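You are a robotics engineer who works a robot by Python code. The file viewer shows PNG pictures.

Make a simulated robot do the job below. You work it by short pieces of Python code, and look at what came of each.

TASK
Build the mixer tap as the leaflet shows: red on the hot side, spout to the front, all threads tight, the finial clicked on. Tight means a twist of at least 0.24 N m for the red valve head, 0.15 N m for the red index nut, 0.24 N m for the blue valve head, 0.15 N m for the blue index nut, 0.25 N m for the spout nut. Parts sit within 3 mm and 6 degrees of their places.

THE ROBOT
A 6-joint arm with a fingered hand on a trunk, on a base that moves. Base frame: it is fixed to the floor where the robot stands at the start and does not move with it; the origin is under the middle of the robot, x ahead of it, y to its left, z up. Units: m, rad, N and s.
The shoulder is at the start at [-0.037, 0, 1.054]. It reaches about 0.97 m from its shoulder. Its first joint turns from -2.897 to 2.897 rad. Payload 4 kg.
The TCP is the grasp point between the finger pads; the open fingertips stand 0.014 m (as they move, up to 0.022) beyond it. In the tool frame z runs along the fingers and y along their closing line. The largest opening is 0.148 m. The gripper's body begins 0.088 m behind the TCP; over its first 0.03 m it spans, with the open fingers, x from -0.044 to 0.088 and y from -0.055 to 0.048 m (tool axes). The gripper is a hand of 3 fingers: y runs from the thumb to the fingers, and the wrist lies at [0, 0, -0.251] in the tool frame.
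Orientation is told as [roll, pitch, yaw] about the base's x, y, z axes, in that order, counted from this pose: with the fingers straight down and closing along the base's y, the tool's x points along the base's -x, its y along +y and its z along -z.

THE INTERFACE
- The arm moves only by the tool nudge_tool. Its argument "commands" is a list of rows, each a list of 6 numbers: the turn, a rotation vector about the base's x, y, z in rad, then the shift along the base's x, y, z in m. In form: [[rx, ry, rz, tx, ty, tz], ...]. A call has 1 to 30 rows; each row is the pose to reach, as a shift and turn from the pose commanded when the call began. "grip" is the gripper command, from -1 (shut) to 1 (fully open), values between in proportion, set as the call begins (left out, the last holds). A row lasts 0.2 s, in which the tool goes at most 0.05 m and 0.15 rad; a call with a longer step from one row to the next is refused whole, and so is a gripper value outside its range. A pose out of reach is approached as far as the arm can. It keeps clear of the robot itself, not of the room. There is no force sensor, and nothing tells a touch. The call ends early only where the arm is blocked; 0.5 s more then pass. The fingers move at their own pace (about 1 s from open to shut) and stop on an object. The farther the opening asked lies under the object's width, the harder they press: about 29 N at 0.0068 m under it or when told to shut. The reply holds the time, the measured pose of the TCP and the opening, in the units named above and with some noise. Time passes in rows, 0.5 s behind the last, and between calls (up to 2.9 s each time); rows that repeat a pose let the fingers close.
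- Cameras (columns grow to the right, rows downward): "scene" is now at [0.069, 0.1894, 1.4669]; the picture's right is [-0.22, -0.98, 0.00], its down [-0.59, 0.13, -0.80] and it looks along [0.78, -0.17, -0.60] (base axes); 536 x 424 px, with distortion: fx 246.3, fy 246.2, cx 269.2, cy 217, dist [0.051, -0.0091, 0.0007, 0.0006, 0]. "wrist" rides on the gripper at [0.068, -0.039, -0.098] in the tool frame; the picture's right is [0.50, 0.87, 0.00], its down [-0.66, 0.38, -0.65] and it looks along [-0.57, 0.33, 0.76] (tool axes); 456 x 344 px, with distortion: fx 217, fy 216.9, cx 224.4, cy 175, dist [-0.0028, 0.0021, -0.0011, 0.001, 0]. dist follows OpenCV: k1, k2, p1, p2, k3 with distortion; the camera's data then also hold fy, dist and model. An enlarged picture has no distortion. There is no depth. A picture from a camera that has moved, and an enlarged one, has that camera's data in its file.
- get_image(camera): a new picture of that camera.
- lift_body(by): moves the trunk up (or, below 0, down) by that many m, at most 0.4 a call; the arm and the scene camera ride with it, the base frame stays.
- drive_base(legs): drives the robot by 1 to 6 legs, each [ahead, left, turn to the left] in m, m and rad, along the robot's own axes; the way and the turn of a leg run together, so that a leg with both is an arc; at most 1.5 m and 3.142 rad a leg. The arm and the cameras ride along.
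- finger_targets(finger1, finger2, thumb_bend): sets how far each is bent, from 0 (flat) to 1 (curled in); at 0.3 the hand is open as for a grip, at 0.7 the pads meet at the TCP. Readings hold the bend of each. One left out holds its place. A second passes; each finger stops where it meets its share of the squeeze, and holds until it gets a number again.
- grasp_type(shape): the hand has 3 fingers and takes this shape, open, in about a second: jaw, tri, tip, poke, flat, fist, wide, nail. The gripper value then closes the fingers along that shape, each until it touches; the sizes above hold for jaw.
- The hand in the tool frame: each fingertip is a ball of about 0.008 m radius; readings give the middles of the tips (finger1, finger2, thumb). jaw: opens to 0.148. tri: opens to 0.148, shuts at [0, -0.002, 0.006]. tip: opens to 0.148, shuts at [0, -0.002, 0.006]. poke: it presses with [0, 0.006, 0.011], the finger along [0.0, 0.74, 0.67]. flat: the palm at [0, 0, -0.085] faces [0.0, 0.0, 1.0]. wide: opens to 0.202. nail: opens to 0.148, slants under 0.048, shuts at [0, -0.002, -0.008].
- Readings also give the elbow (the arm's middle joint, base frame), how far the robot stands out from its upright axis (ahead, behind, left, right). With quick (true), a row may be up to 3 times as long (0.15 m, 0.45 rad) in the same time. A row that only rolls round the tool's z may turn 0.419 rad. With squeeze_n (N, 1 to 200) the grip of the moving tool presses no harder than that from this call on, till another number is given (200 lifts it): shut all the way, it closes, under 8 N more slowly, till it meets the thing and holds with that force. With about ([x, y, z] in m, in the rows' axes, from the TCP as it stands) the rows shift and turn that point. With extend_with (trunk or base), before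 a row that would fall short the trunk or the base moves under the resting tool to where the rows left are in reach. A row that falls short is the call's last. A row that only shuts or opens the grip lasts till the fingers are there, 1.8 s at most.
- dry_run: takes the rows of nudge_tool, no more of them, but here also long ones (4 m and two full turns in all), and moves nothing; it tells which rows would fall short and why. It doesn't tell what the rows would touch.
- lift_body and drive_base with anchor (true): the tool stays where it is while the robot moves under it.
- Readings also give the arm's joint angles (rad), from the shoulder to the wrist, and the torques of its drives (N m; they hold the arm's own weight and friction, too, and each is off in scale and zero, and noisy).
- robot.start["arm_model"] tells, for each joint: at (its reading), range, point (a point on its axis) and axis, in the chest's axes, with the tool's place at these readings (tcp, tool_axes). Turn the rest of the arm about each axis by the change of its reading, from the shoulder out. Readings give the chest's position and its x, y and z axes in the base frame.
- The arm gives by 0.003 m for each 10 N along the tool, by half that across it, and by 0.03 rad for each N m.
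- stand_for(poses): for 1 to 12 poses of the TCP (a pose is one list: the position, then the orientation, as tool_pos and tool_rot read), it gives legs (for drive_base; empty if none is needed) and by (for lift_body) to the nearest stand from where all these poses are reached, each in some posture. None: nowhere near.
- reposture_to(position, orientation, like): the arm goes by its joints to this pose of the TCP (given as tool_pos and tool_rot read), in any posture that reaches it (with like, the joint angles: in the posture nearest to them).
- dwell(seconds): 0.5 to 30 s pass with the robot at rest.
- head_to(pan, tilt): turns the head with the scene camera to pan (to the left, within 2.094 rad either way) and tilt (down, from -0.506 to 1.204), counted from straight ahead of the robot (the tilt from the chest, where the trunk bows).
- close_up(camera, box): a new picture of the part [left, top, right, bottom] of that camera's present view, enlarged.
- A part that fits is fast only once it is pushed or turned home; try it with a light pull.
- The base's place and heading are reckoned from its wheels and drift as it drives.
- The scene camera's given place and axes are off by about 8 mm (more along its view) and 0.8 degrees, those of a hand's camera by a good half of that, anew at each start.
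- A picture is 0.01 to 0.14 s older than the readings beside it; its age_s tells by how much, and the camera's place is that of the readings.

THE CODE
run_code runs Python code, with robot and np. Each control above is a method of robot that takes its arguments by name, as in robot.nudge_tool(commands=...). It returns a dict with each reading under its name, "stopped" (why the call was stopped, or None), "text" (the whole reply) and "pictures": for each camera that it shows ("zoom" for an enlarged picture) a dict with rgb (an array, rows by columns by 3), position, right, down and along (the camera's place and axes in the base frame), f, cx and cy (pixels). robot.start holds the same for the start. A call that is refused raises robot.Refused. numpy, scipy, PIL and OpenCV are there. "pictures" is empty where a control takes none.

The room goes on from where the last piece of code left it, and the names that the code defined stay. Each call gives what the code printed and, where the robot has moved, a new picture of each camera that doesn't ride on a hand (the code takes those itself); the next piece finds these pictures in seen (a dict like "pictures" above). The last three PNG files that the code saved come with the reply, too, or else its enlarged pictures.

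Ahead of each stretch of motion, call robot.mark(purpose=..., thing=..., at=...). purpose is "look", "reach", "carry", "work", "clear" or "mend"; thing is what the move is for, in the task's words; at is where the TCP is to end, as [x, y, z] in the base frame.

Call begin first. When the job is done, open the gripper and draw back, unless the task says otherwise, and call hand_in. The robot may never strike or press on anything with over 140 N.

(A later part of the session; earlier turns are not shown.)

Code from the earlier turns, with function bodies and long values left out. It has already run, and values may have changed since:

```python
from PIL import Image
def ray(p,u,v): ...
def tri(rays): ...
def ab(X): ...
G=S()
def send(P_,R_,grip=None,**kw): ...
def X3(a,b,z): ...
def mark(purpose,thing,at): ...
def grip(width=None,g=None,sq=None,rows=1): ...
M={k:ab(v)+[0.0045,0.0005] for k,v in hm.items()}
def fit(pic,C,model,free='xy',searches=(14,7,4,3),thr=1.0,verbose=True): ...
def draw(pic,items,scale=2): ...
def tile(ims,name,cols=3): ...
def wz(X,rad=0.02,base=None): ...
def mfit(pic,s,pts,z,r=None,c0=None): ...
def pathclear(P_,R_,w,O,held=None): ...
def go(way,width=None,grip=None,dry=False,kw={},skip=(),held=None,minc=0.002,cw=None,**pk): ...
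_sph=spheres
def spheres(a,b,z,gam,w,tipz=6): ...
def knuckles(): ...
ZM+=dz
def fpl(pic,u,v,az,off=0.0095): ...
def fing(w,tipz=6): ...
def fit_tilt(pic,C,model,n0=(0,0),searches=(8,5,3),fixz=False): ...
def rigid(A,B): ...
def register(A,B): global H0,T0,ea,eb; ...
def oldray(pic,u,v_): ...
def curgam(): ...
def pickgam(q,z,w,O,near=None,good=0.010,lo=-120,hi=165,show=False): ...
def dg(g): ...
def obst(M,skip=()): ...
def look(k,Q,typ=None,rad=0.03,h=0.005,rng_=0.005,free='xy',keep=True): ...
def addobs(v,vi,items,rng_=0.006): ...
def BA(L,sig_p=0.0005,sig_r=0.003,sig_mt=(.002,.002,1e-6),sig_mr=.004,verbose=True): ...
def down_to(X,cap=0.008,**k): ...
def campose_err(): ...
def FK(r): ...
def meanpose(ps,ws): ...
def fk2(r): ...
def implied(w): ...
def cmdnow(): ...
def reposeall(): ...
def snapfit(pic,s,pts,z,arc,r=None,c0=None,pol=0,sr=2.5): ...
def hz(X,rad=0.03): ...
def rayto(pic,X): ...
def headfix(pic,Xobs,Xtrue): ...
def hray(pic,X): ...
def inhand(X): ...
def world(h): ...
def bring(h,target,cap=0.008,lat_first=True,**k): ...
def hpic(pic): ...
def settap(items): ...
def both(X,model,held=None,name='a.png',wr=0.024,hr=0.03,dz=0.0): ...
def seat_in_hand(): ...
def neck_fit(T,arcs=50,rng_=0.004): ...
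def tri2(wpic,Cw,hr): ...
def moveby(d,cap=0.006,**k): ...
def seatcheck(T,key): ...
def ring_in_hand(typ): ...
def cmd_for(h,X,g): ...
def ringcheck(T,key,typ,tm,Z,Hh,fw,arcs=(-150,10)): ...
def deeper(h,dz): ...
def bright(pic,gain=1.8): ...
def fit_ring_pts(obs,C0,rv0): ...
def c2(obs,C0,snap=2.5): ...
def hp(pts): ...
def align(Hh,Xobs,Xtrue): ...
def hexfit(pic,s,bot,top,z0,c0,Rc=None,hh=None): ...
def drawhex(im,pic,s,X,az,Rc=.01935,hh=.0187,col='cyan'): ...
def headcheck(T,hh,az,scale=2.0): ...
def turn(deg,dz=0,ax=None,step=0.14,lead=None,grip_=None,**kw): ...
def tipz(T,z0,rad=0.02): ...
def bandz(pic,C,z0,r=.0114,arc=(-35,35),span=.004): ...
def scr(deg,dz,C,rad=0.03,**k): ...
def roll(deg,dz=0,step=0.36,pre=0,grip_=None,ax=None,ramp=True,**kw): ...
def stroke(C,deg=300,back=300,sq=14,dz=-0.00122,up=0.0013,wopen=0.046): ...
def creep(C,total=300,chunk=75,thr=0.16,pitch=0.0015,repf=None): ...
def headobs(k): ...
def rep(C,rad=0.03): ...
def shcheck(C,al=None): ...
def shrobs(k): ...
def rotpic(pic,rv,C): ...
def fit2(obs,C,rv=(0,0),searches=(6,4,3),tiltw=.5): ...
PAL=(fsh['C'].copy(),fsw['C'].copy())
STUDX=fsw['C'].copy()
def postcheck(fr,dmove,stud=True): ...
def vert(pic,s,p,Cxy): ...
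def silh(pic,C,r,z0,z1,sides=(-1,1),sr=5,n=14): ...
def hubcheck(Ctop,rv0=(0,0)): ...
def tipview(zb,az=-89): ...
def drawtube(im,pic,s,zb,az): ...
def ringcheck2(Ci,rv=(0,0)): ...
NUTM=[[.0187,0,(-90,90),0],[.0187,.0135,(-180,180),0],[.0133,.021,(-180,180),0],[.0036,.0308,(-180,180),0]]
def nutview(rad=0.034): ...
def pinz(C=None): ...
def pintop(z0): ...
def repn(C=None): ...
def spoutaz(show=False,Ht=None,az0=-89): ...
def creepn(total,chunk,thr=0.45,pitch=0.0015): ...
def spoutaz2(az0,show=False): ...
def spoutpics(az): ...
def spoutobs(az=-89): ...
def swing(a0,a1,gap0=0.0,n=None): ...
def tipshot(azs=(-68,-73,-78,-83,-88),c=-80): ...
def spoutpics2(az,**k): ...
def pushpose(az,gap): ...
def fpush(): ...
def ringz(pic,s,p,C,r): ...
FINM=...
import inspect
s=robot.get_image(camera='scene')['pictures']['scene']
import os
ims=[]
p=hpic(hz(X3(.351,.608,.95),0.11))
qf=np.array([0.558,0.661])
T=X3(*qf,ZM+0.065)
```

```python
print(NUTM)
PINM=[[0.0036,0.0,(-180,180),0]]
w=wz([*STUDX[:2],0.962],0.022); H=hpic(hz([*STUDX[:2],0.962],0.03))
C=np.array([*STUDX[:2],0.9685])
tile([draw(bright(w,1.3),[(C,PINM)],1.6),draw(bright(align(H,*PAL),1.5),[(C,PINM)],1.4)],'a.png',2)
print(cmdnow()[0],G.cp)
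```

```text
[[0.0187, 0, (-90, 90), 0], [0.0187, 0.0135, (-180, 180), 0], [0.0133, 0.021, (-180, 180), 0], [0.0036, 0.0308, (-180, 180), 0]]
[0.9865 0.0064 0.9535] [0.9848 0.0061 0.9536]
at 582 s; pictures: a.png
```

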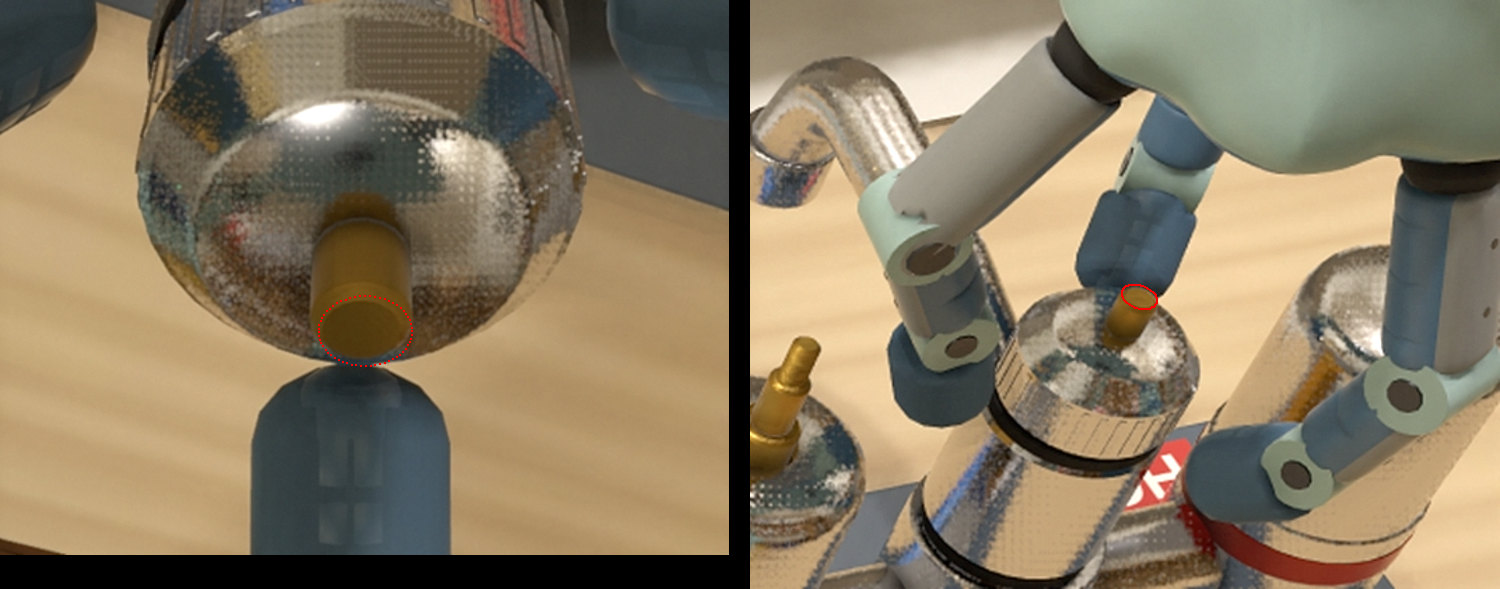

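```python
mark('reach','finial',X3(*qf,ZM+0.025))
r=go([([G.cp[0],G.cp[1],1.005],0.02),(X3(0.52,0.655,1.005),0.045),(X3(*qf,0.96),0.04),(T,0.03)],dyaw=dg(-90),yaw_seg=[1,2],cw=0.05,skip=('nut',))
Cf=X3(*qf,ZM)
w=wz(Cf+[0,0,.014],0.03); H=hpic(hz(Cf+[0,0,.014],0.02))
tile([draw(bright(w,1.0),[(Cf,FINM)],1.6),draw(bright(H,1.0),[(Cf,FINM)],1.4)],'a.png',2); print(cmdnow()[0]-G.cp)
```

```text
rows 11 clear 11.2 mm ('tapblue', 3) 
[0.0014 0.0009 0.0012]
at 584 s; pictures: scene, a.png
```

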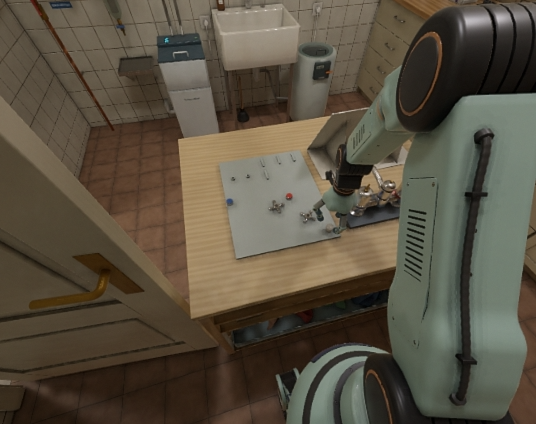

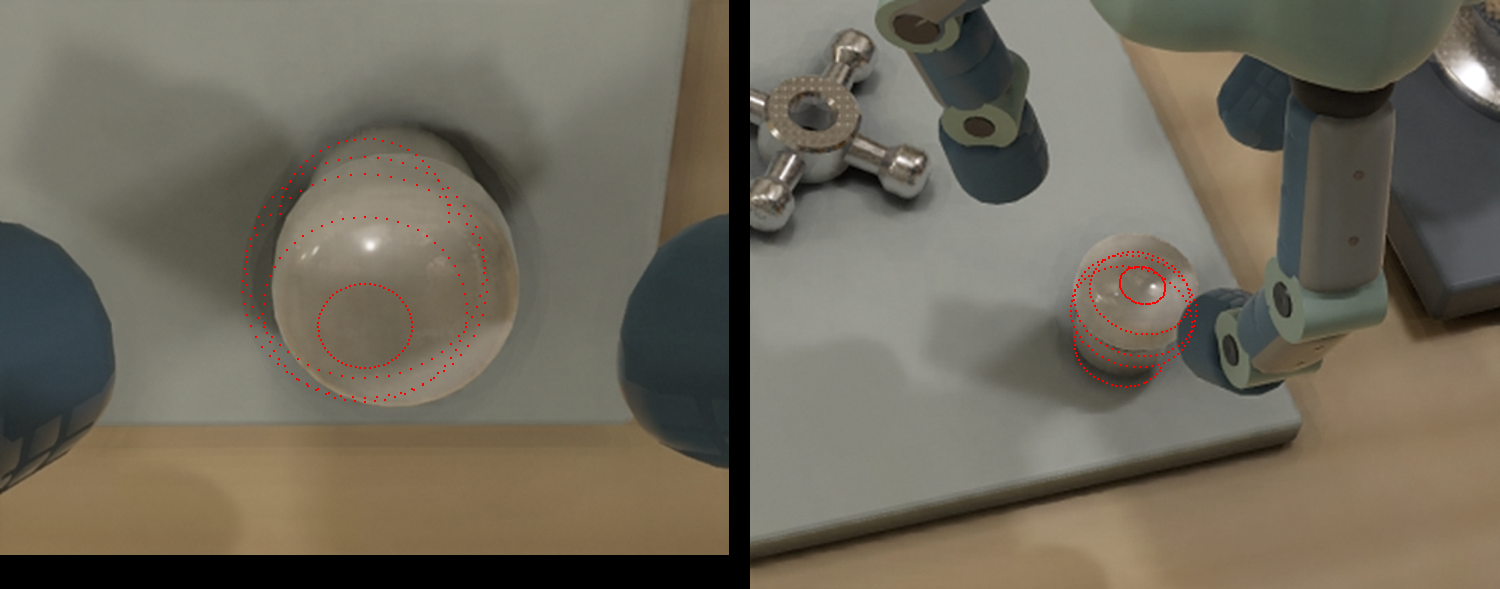

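```python
Image.fromarray(bright(w,1.3)['rgb']).resize((1368,1032),Image.BICUBIC).save('a.png')
```

```text
at 584 s; pictures: a.png
```

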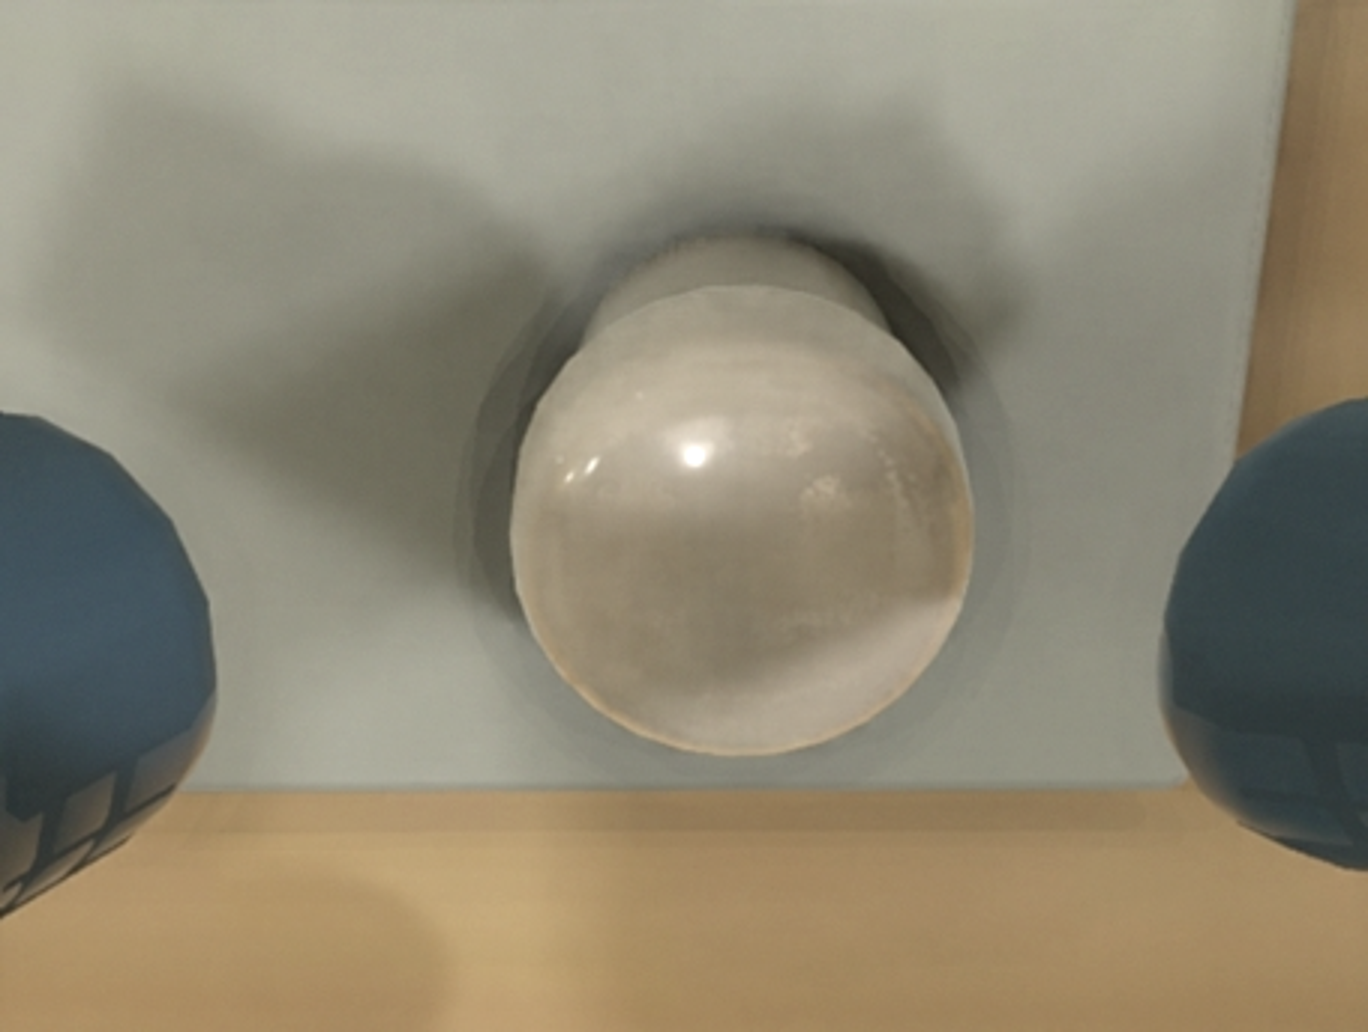

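```python
Cft,r_,e=mfit(w,3,[(584,342),(605,303),(640,267),(690,243),(745,236),(800,244),(845,270),(872,300),(890,330)],ZM+0.0003,r=0.0102,c0=Cf); print('foot',ab(Cft),r_,e)
Cft2,r_,e=mfit(w,3,[(584,342),(605,303),(640,267),(690,243),(745,236),(800,244),(845,270),(872,300),(890,330)],ZM+0.0003,c0=Cf); print('foot free',ab(Cft2),r_,e)
near=[(535,405),(580,345),(650,303),(740,286),(820,298),(890,335),(945,405)]
far=[(520,600),(560,675),(640,735),(740,756),(840,735),(920,675),(962,600)]
for h in (0.014,0.016,0.018,0.02,0.022,0.024):
    for nm,pp in (('near',near),('far',far)):
        C_,r_,e=mfit(w,3,pp,ZM+h,c0=Cf); print(h,nm,ab(C_),round(r_*1e3,2),round(e*1e3,2))
```

```text
foot [0.5546 0.6592] 0.0102 0.0001240343767429323
foot free [0.5546 0.6595] 0.010388837222617466 7.873527937039652e-05
0.014 near [0.5548 0.6604] 13.67 0.07
0.014 far [0.5545 0.6637] 13.87 0.04
0.016 near [0.5548 0.6594] 13.5 0.07
0.016 far [0.5546 0.6627] 13.69 0.04
0.018 near [0.5549 0.6584] 13.32 0.07
0.018 far [0.5546 0.6617] 13.51 0.04
0.02 near [0.5549 0.6574] 13.14 0.07
0.02 far [0.5547 0.6607] 13.33 0.04
0.022 near [0.555  0.6564] 12.96 0.06
0.022 far [0.5547 0.6596] 13.15 0.04
0.024 near [0.555  0.6555] 12.78 0.06
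0.024 far [0.5548 0.6586] 12.97 0.04
at 584 s; pictures: none, as the robot has not moved
```

```python
qf=np.array([0.5547,0.6593]); M['finial']=qf; Cf=X3(*qf,ZM)
FINM=[[0.0102,0,(-90,90),0],[0.0135,0.0163,(-90,90),0],[0.0131,0.0226,(90,270),0]]
off=cmdnow()[0]-G.cp
Tg=X3(*qf,ZM+0.0245)-0.4*off
mark('reach','finial',Tg)
r=go([(Tg+[0,0,.02],0.02),(Tg,0.012)],width=0.044,skip=('finial',))
print('actual-target',(cmdnow()[0]-X3(*qf,ZM+0.0245))*1e3)
w=wz(Cf+[0,0,.014],0.03); H=hpic(hz(Cf+[0,0,.014],0.02))
tile([draw(bright(w,1.2),[(Cf,FINM)],1.6),draw(bright(H,1.2),[(Cf,FINM)],1.4)],'a.png',2)
```

```text
rows 4 clear 12.7 mm ('crossB', 3) 
actual-target [ 0.5442  0.5514 -0.0572]
at 585 s; pictures: scene, a.png
```

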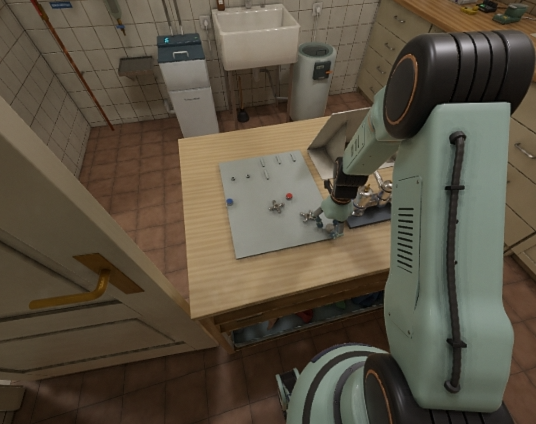

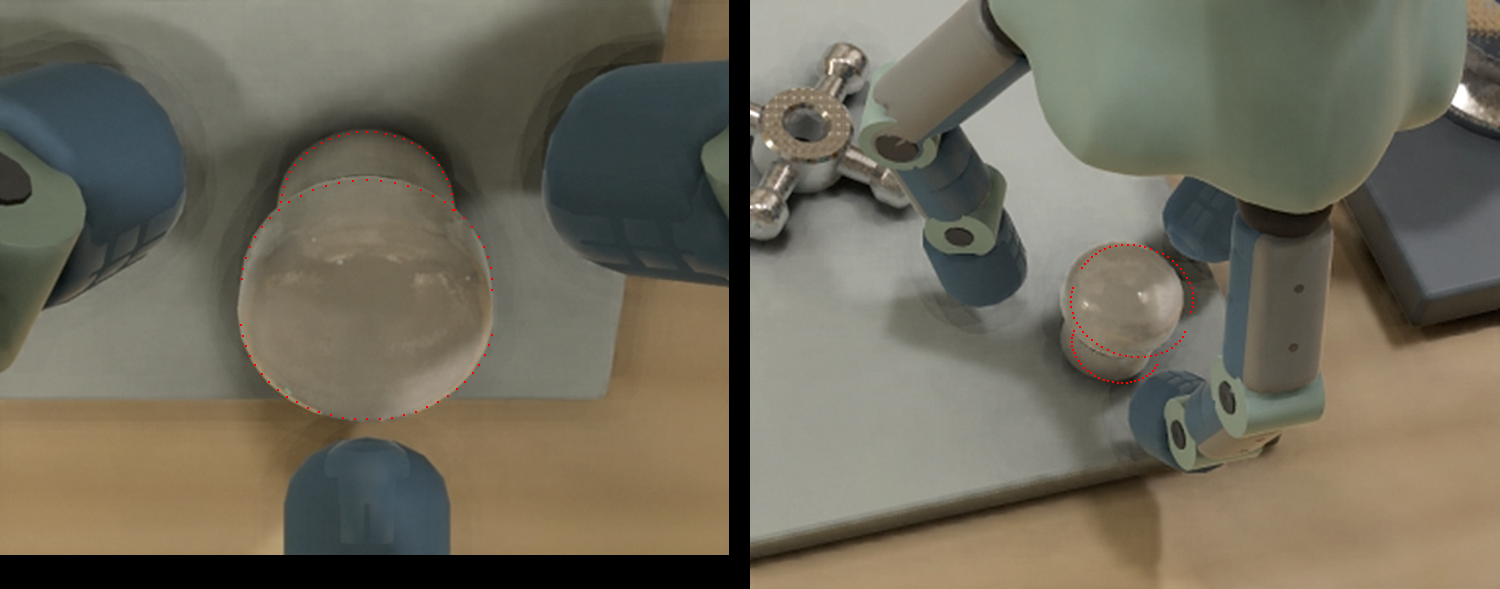

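```python
r=grip(g=-1,sq=22); print(r['width'],r['fingertips'],r['bend'])
w=wz(Cf+[0,0,.014],0.03)
f=fit(w,Cf,FINM,'xy',searches=(10,5,3),verbose=False); print(ab(f['C']),f['n'],f['rms'])
hf_=inhand(f['C']); print('in hand',hf_*1e3)
H=hpic(hz(Cf+[0,0,.014],0.02))
tile([draw(bright(w,1.2),[(f['C'],FINM)],1.6),draw(bright(H,1.2),[(f['C'],FINM)],1.4)],'a.png',2)
```

```text
0.0233 [[0.0159, 0.0097, 0.0047], [-0.0151, 0.0091, 0.0044], [0.0, -0.0184, 0.0047]] [0.65, 0.65, 0.64]
[0.5553 0.6589] [48, 20, 32] 0.6211758610465725
in hand [ 1.2415 -1.0337 24.7742]
at 587 s; pictures: scene, a.png
```

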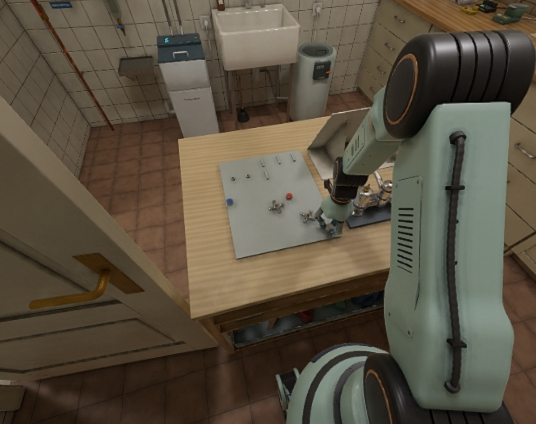

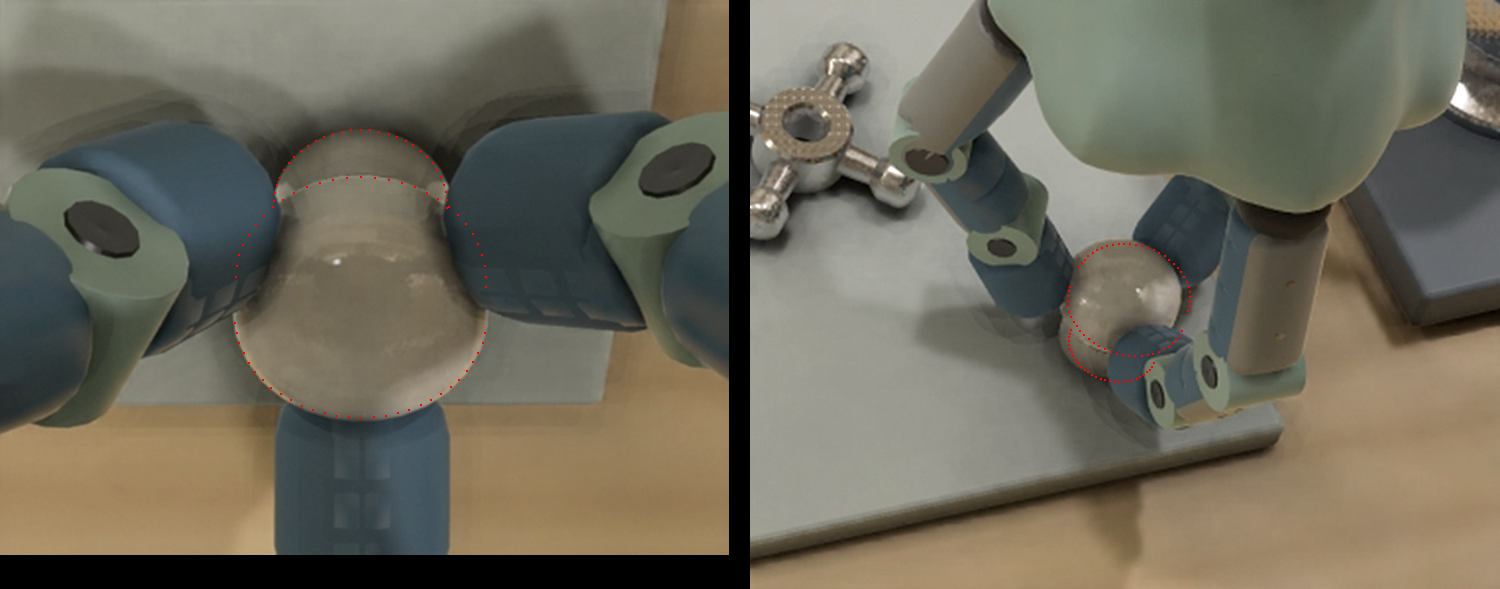

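```python
PIN=np.array([STUDX[0],STUDX[1],0.9685])
Tp=cmd_for(hf_,PIN+[0,0,0.005],-90)
mark('carry','finial',cmd_for(hf_,[*PIN[:2],0.959],-90))
r=go([([G.cp[0],G.cp[1],0.93],0.03),(X3(0.52,0.655,1.02),0.045),([Tp[0],Tp[1],1.02],0.03),(Tp,0.01)],dyaw=dg(-90),skip=('finial','nut'),held=(0.0135,0.025),cw=0.024,blend=0.025)
def finview():
    X=world(hf_); w=wz(X+[0,0,.004],0.034); H=align(hpic(hz(X+[0,0,.004],0.025)),*PAL)
    nut=(np.r_[PIN[:2],0.9378],NUTM[1:])
    tile([draw(bright(w,1.3),[(X,FINM),nut],1.7),draw(bright(H,1.3),[(X,FINM),nut],1.6)],'a.png',2); print('finial-pin',(X-PIN)*1e3,'w',G.last['width'],'tq',G.last['joint torques']); return w,H
w,H=finview()
```

```text
rows 13 clear 18.7 mm ('tapblue', 8) 
finial-pin [2.5178 0.5754 5.5854] w 0.0228 tq [1.44, -20.44, 0.17, -6.44, 0.05, -0.05, -0.01]
at 590 s; pictures: scene, a.png
```

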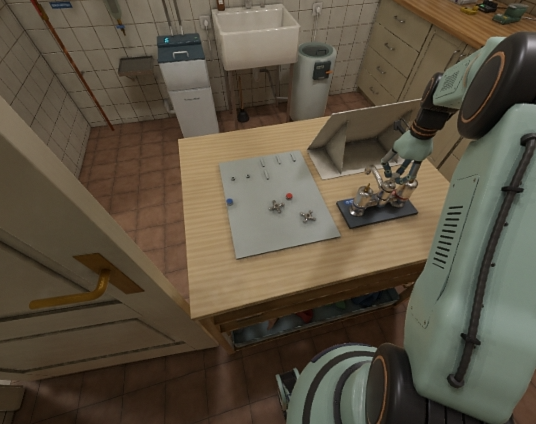

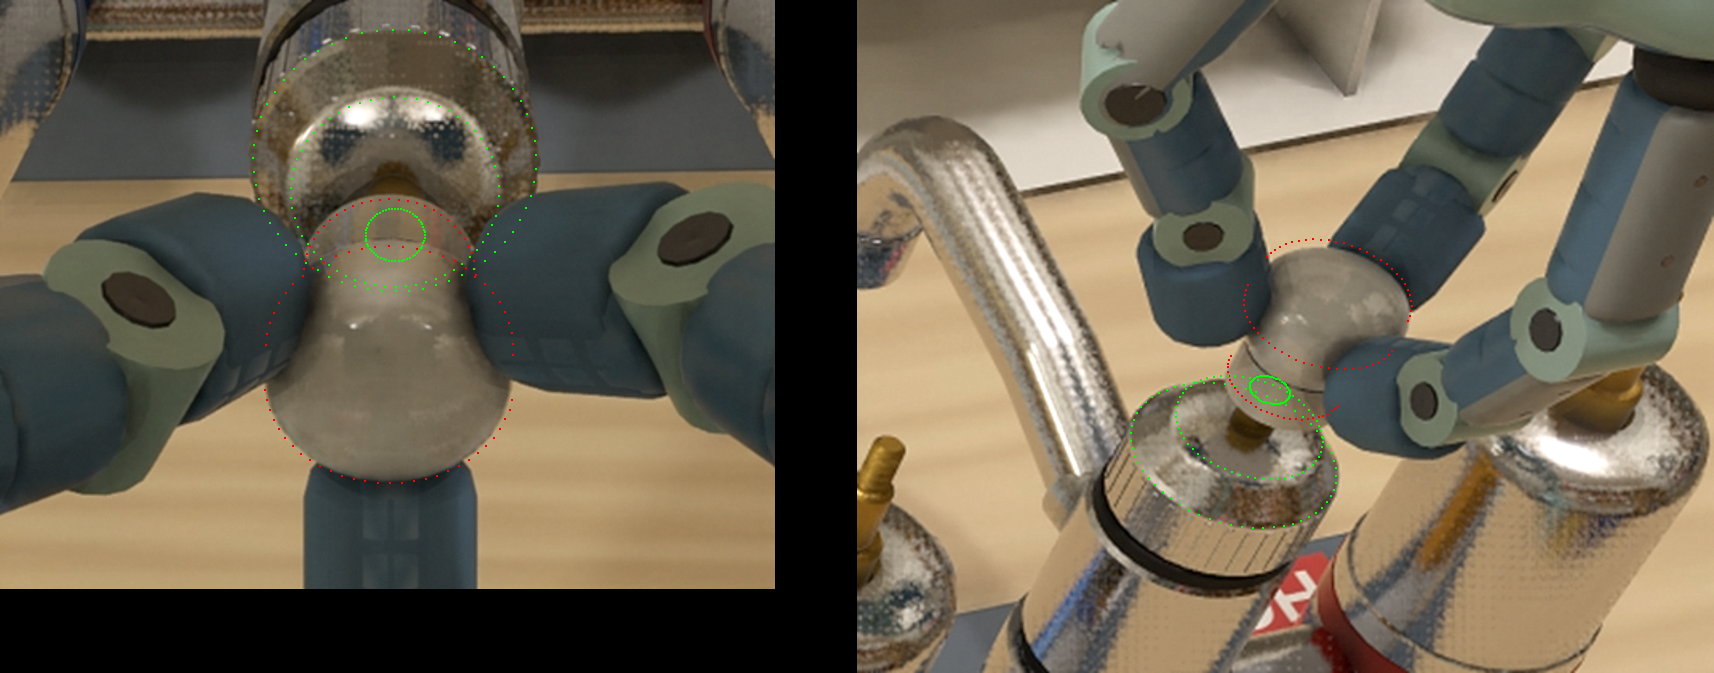

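```python
Image.fromarray(bright(wz(world(hf_)+[0,0,.006],0.024),1.4)['rgb']).resize((1140,860),Image.BICUBIC).save('b.png')
w=wz(world(hf_)+[0,0,.006],0.024); H=align(hpic(hz(world(hf_)+[0,0,.004],0.018)),*PAL)
Image.fromarray(bright(w,1.4)['rgb']).resize((1368,1032),Image.BICUBIC).save('a.png')
Image.fromarray(bright(H,1.4)['rgb']).resize((H['rgb'].shape[1]*2,H['rgb'].shape[0]*2),Image.BICUBIC).save('b.png')
print(G.last['fingertips'])
```

```text
[[0.0159, 0.0097, 0.0047], [-0.0142, 0.0082, 0.0049], [0.0, -0.0184, 0.0047]]
at 590 s; pictures: a.png, b.png
```

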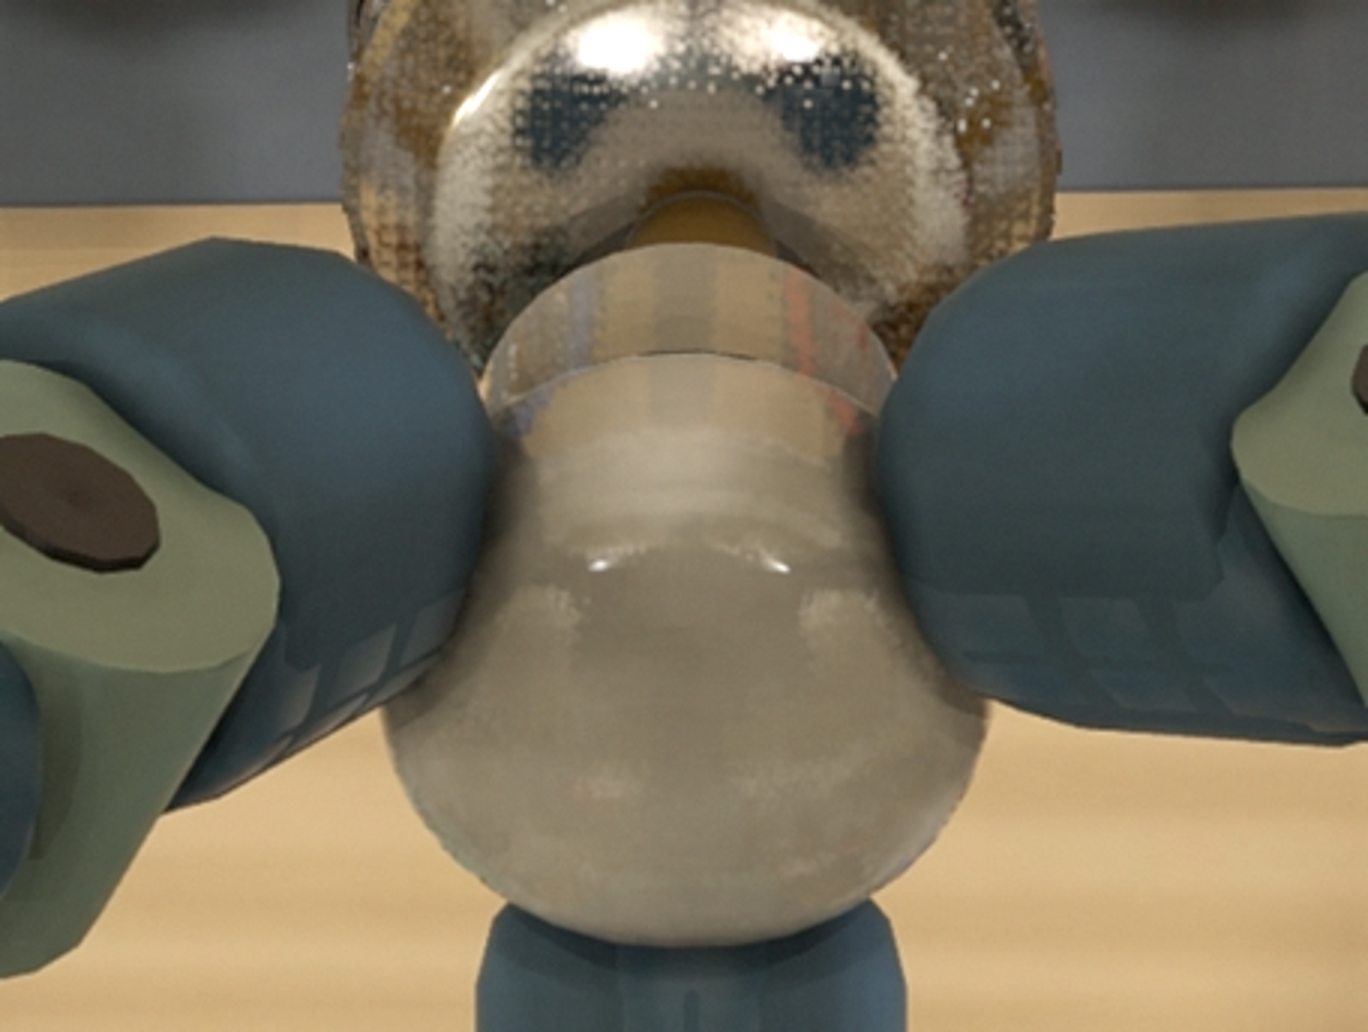

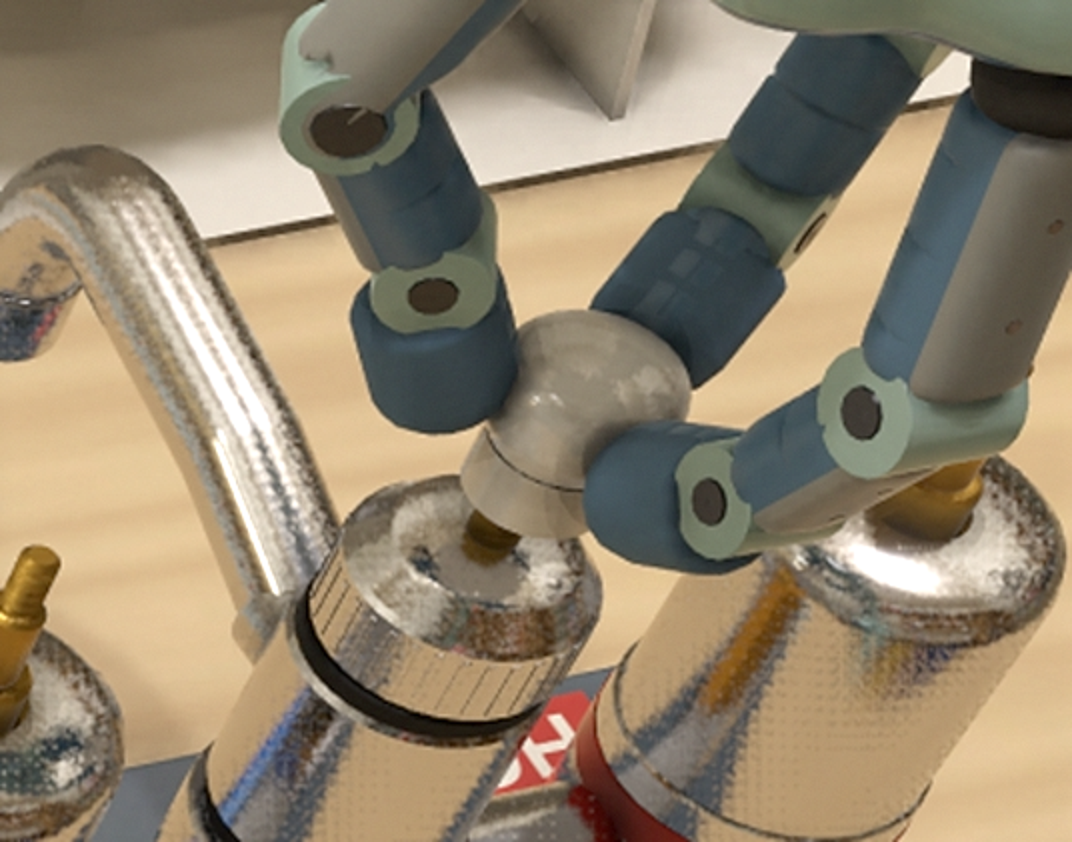

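```python
X=world(hf_)-[0,0,0.001]
mw=[[0.0102,0,(-70,70),0],[0.0131,0.0226,(110,250),0]]
mh=[[0.0102,0,(-80,30),0],[0.0102,0.0106,(-70,30),0],[0.0131,0.0226,(100,210),0]]
F=fit2([(w,mw),(H,mh)],X,searches=(14,8,4,3))
print('finial-pin',(F['C']-PIN)*1e3,'inhand',inhand(F['C'])*1e3)
nut=(np.r_[PIN[:2],0.9378],NUTM[1:]+[[0.0038,0.0212,(-80,80),0]])
tile([draw(bright(F['pics'][0],1.3),[(F['C'],mw)],1.7),draw(bright(F['pics'][1],1.3),[(F['C'],mh)],1.6),draw(bright(w,1.3),[nut],1.7),draw(bright(H,1.3),[nut],1.6)],'a.png',2)
```

```text
C [0.9869 0.0066 0.973 ] normal [0.1139 0.0157 0.9934] tilt 6.6 inl 137 190 rms 0.48
finial-pin [1.8593 0.4579 4.4838] inhand [ 1.9007 -1.1646 25.8739]
at 590 s; pictures: a.png
```

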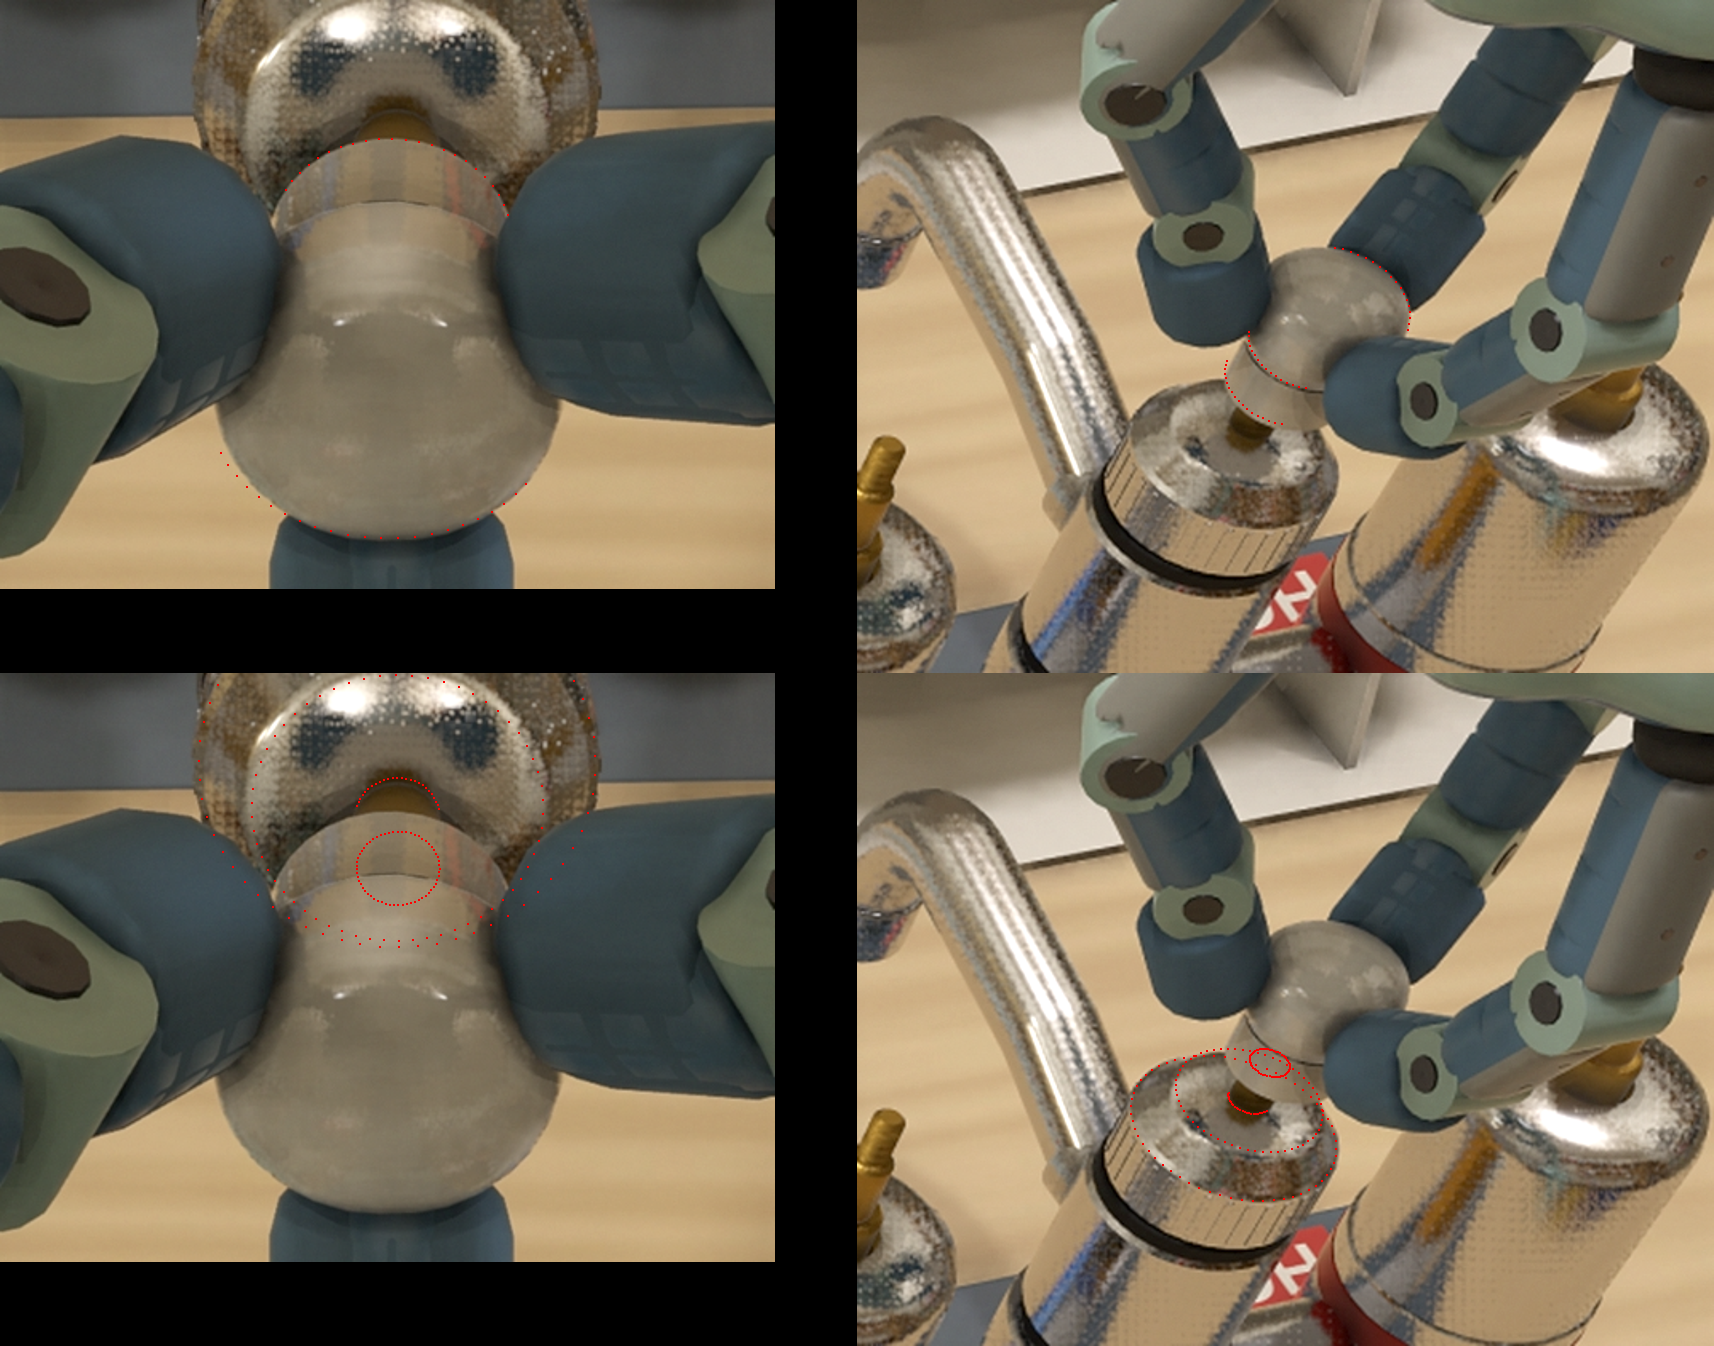

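```python
def finrel(show=True):
    X=world(hf_)
    w=wz(X+[0,0,.003],0.028); H=align(hpic(hz(X+[0,0,.002],0.018)),*PAL)
    N0=np.r_[PIN[:2],0.9378]
    mn=[[0.0187,0.0135,(-100,100),0],[0.0039,0.0212,(-70,70),0]]
    fw=fit(w,N0,[[0.0187,0.0135,(50,110),0],[0.0187,0.0135,(-110,-50),0],[0.0039,0.0212,(-70,70),0]],'xy',searches=(6,4,3),verbose=False)
    fh=fit(H,N0,[[0.0187,0.0135,(-110,110),0],[0.0039,0.0212,(-70,70),0]],'xy',searches=(5,3,3),verbose=False)
    print('nut seen at',(fw['C']-N0)*1e3,(fh['C']-N0)*1e3)
    w2=dict(w); w2['position']=w['position']-(fw['C']-N0); H2=dict(H); H2['position']=H['position']-(fh['C']-N0)
    a=fit(w2,X,[[0.0102,0,(-70,70),0]],'xy',searches=(12,6,3),verbose=False); b=fit(H2,X-[0,0,.001],[[0.0102,0,(-80,40),0]],'xy',searches=(8,4,3),verbose=False)
    rays=[(p['position'],(f['C']-p['position'])/np.linalg.norm(f['C']-p['position'])) for p,f in((w2,a),(H2,b))]
    T=tri(rays); print('tri',T)
    Tt=np.array(T[0] if isinstance(T,tuple) else T)
    print('foot-pin',(Tt-PIN)*1e3,' hand says',(X-PIN)*1e3)
    tile([draw(bright(w2,1.3),[(Tt,FINM),(N0,mn)],1.7),draw(bright(H2,1.3),[(Tt,FINM),(N0,mn)],1.6)],'a.png',2)
    return Tt
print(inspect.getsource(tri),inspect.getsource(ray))
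Tt=finrel()
```

```text
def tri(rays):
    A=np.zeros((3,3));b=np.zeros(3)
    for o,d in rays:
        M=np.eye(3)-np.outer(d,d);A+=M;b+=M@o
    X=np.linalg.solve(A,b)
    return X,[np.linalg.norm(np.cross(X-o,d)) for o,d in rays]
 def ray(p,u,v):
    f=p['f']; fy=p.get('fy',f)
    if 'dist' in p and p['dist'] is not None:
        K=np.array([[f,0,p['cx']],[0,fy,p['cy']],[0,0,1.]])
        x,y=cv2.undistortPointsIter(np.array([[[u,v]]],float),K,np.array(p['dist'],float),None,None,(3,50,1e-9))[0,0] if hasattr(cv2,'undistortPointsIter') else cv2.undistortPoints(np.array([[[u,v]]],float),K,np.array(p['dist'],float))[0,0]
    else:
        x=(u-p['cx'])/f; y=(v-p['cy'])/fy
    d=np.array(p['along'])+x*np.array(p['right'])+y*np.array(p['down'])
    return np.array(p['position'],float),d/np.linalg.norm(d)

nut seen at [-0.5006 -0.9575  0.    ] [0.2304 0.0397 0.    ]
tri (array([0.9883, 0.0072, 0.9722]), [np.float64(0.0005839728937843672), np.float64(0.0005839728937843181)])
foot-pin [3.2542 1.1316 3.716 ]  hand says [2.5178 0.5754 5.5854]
at 590 s; pictures: a.png
```

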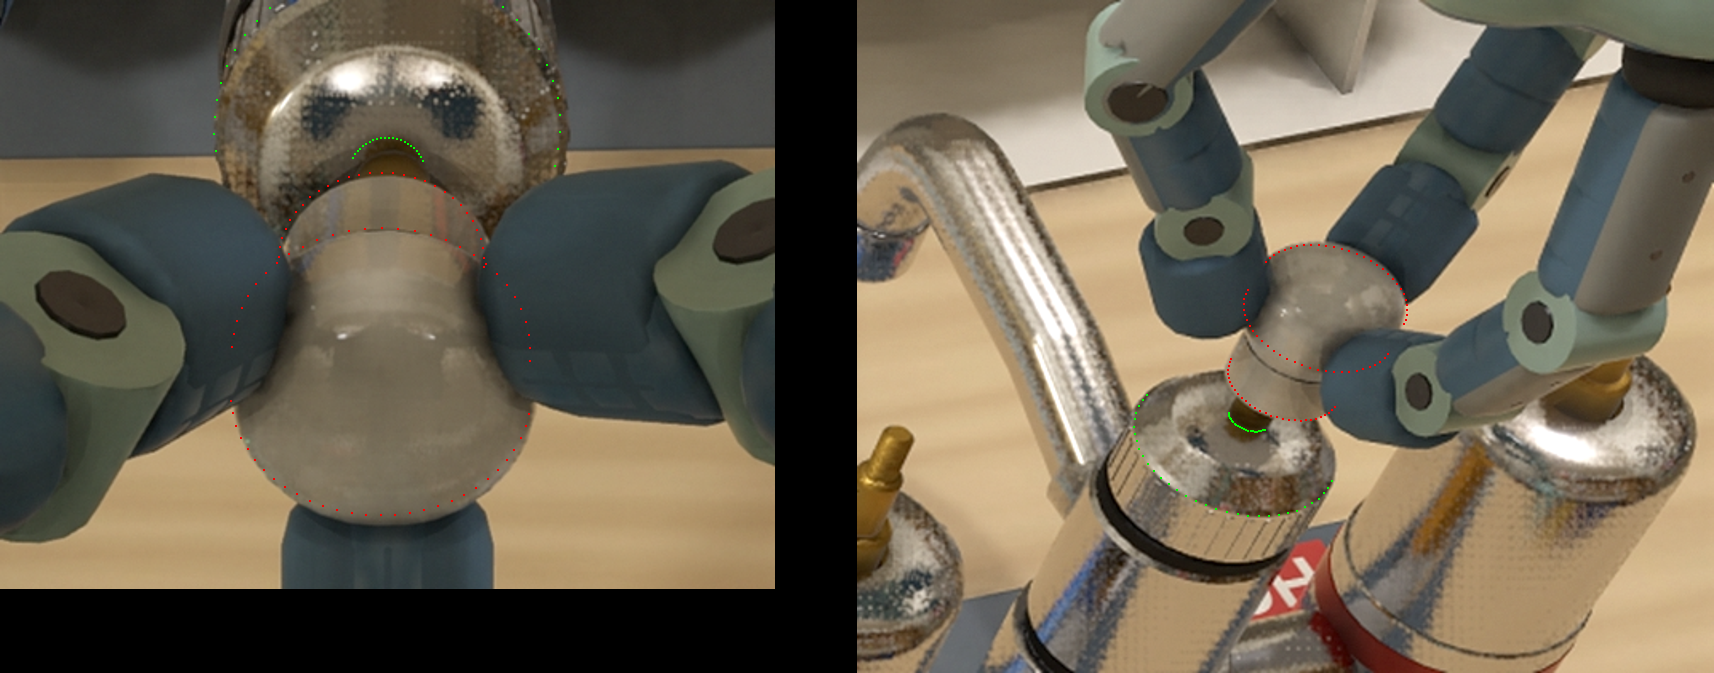

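```python
r=send([G.cp+np.array([-0.0011,-0.0003,-0.003])*t for t in (0.5,1)],[G.cR]*2)
def finrel(show=True):
    X=world(hf_)
    w=wz(X+[0,0,.003],0.028); H=align(hpic(hz(X+[0,0,.002],0.018)),*PAL)
    N0=np.r_[PIN[:2],0.9378]
    mn=[[0.0187,0.0135,(-100,100),0],[0.0039,0.0212,(-70,70),0]]
    a=fit(w,X,[[0.0102,0,(-70,70),0]],'xy',searches=(12,6,3),verbose=False); b=fit(H,X-[0,0,.001],[[0.0102,0,(-80,40),0]],'xy',searches=(8,4,3),verbose=False)
    rays=[(p['position'],(f['C']-p['position'])/np.linalg.norm(f['C']-p['position'])) for p,f in((w,a),(H,b))]
    Tt,e=tri(rays)
    print('foot-pin',(Tt-PIN)*1e3,'err %.1f'%(e[0]*1e3),' hand says',(X-PIN)*1e3, 'tq',G.last['joint torques'],'w',G.last['width'],'off',(cmdnow()[0]-G.cp)*1e3)
    tile([draw(bright(w,1.3),[(Tt,FINM),(N0,mn)],1.7),draw(bright(H,1.3),[(Tt,FINM),(N0,mn)],1.6)],'a.png',2)
    return Tt
Tt=finrel()
```

```text
foot-pin [ 2.0634 -0.7863  0.6319] err 0.1  hand says [ 1.4061 -1.1728  2.8566] tq [1.25, -20.44, 0.36, -6.66, 0.08, -0.06, -0.06] w 0.0228 off [ 2.452  -0.905   0.8606]
at 591 s; pictures: scene, a.png
```

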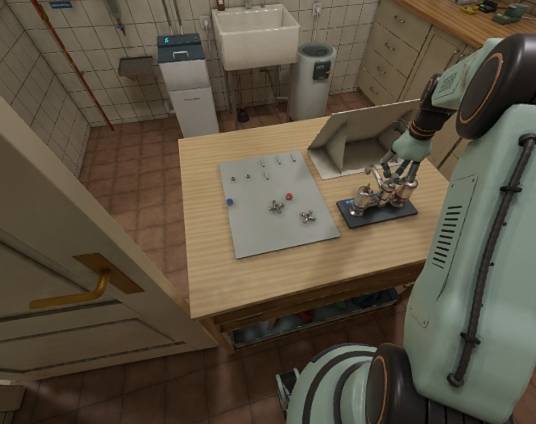

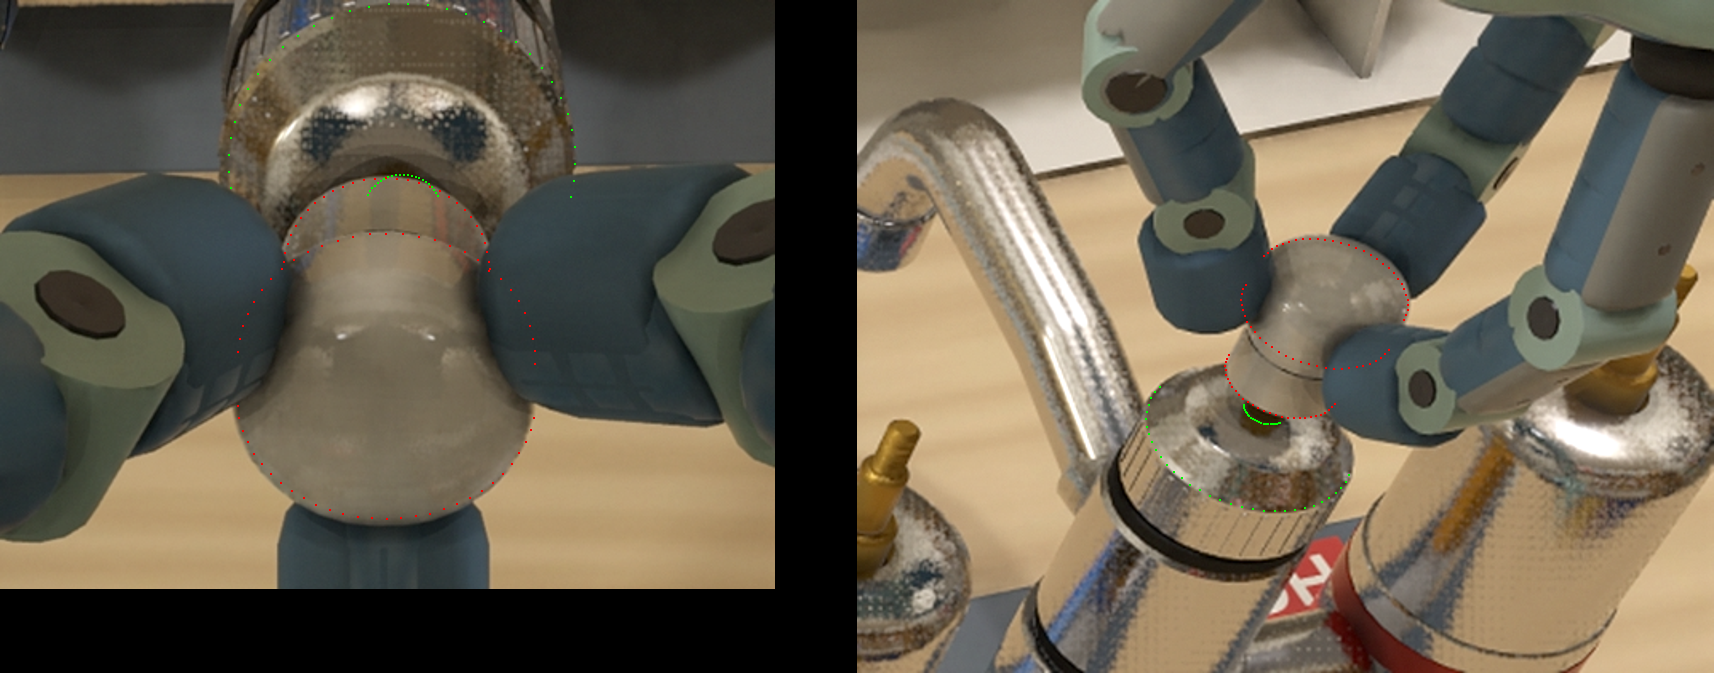

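```python
r=send([G.cp+np.array([-0.0015,0.0006,0.0])],[G.cR])
Tt=finrel()
```

```text
foot-pin [0.8741 0.0667 0.3693] err 0.1  hand says [ 0.0788 -0.3758  2.8545] tq [1.21, -19.97, 0.13, -6.61, 0.09, 0.06, -0.06] w 0.0228 off [ 2.6129 -0.7158  0.8593]
at 591 s; pictures: scene, a.png
```

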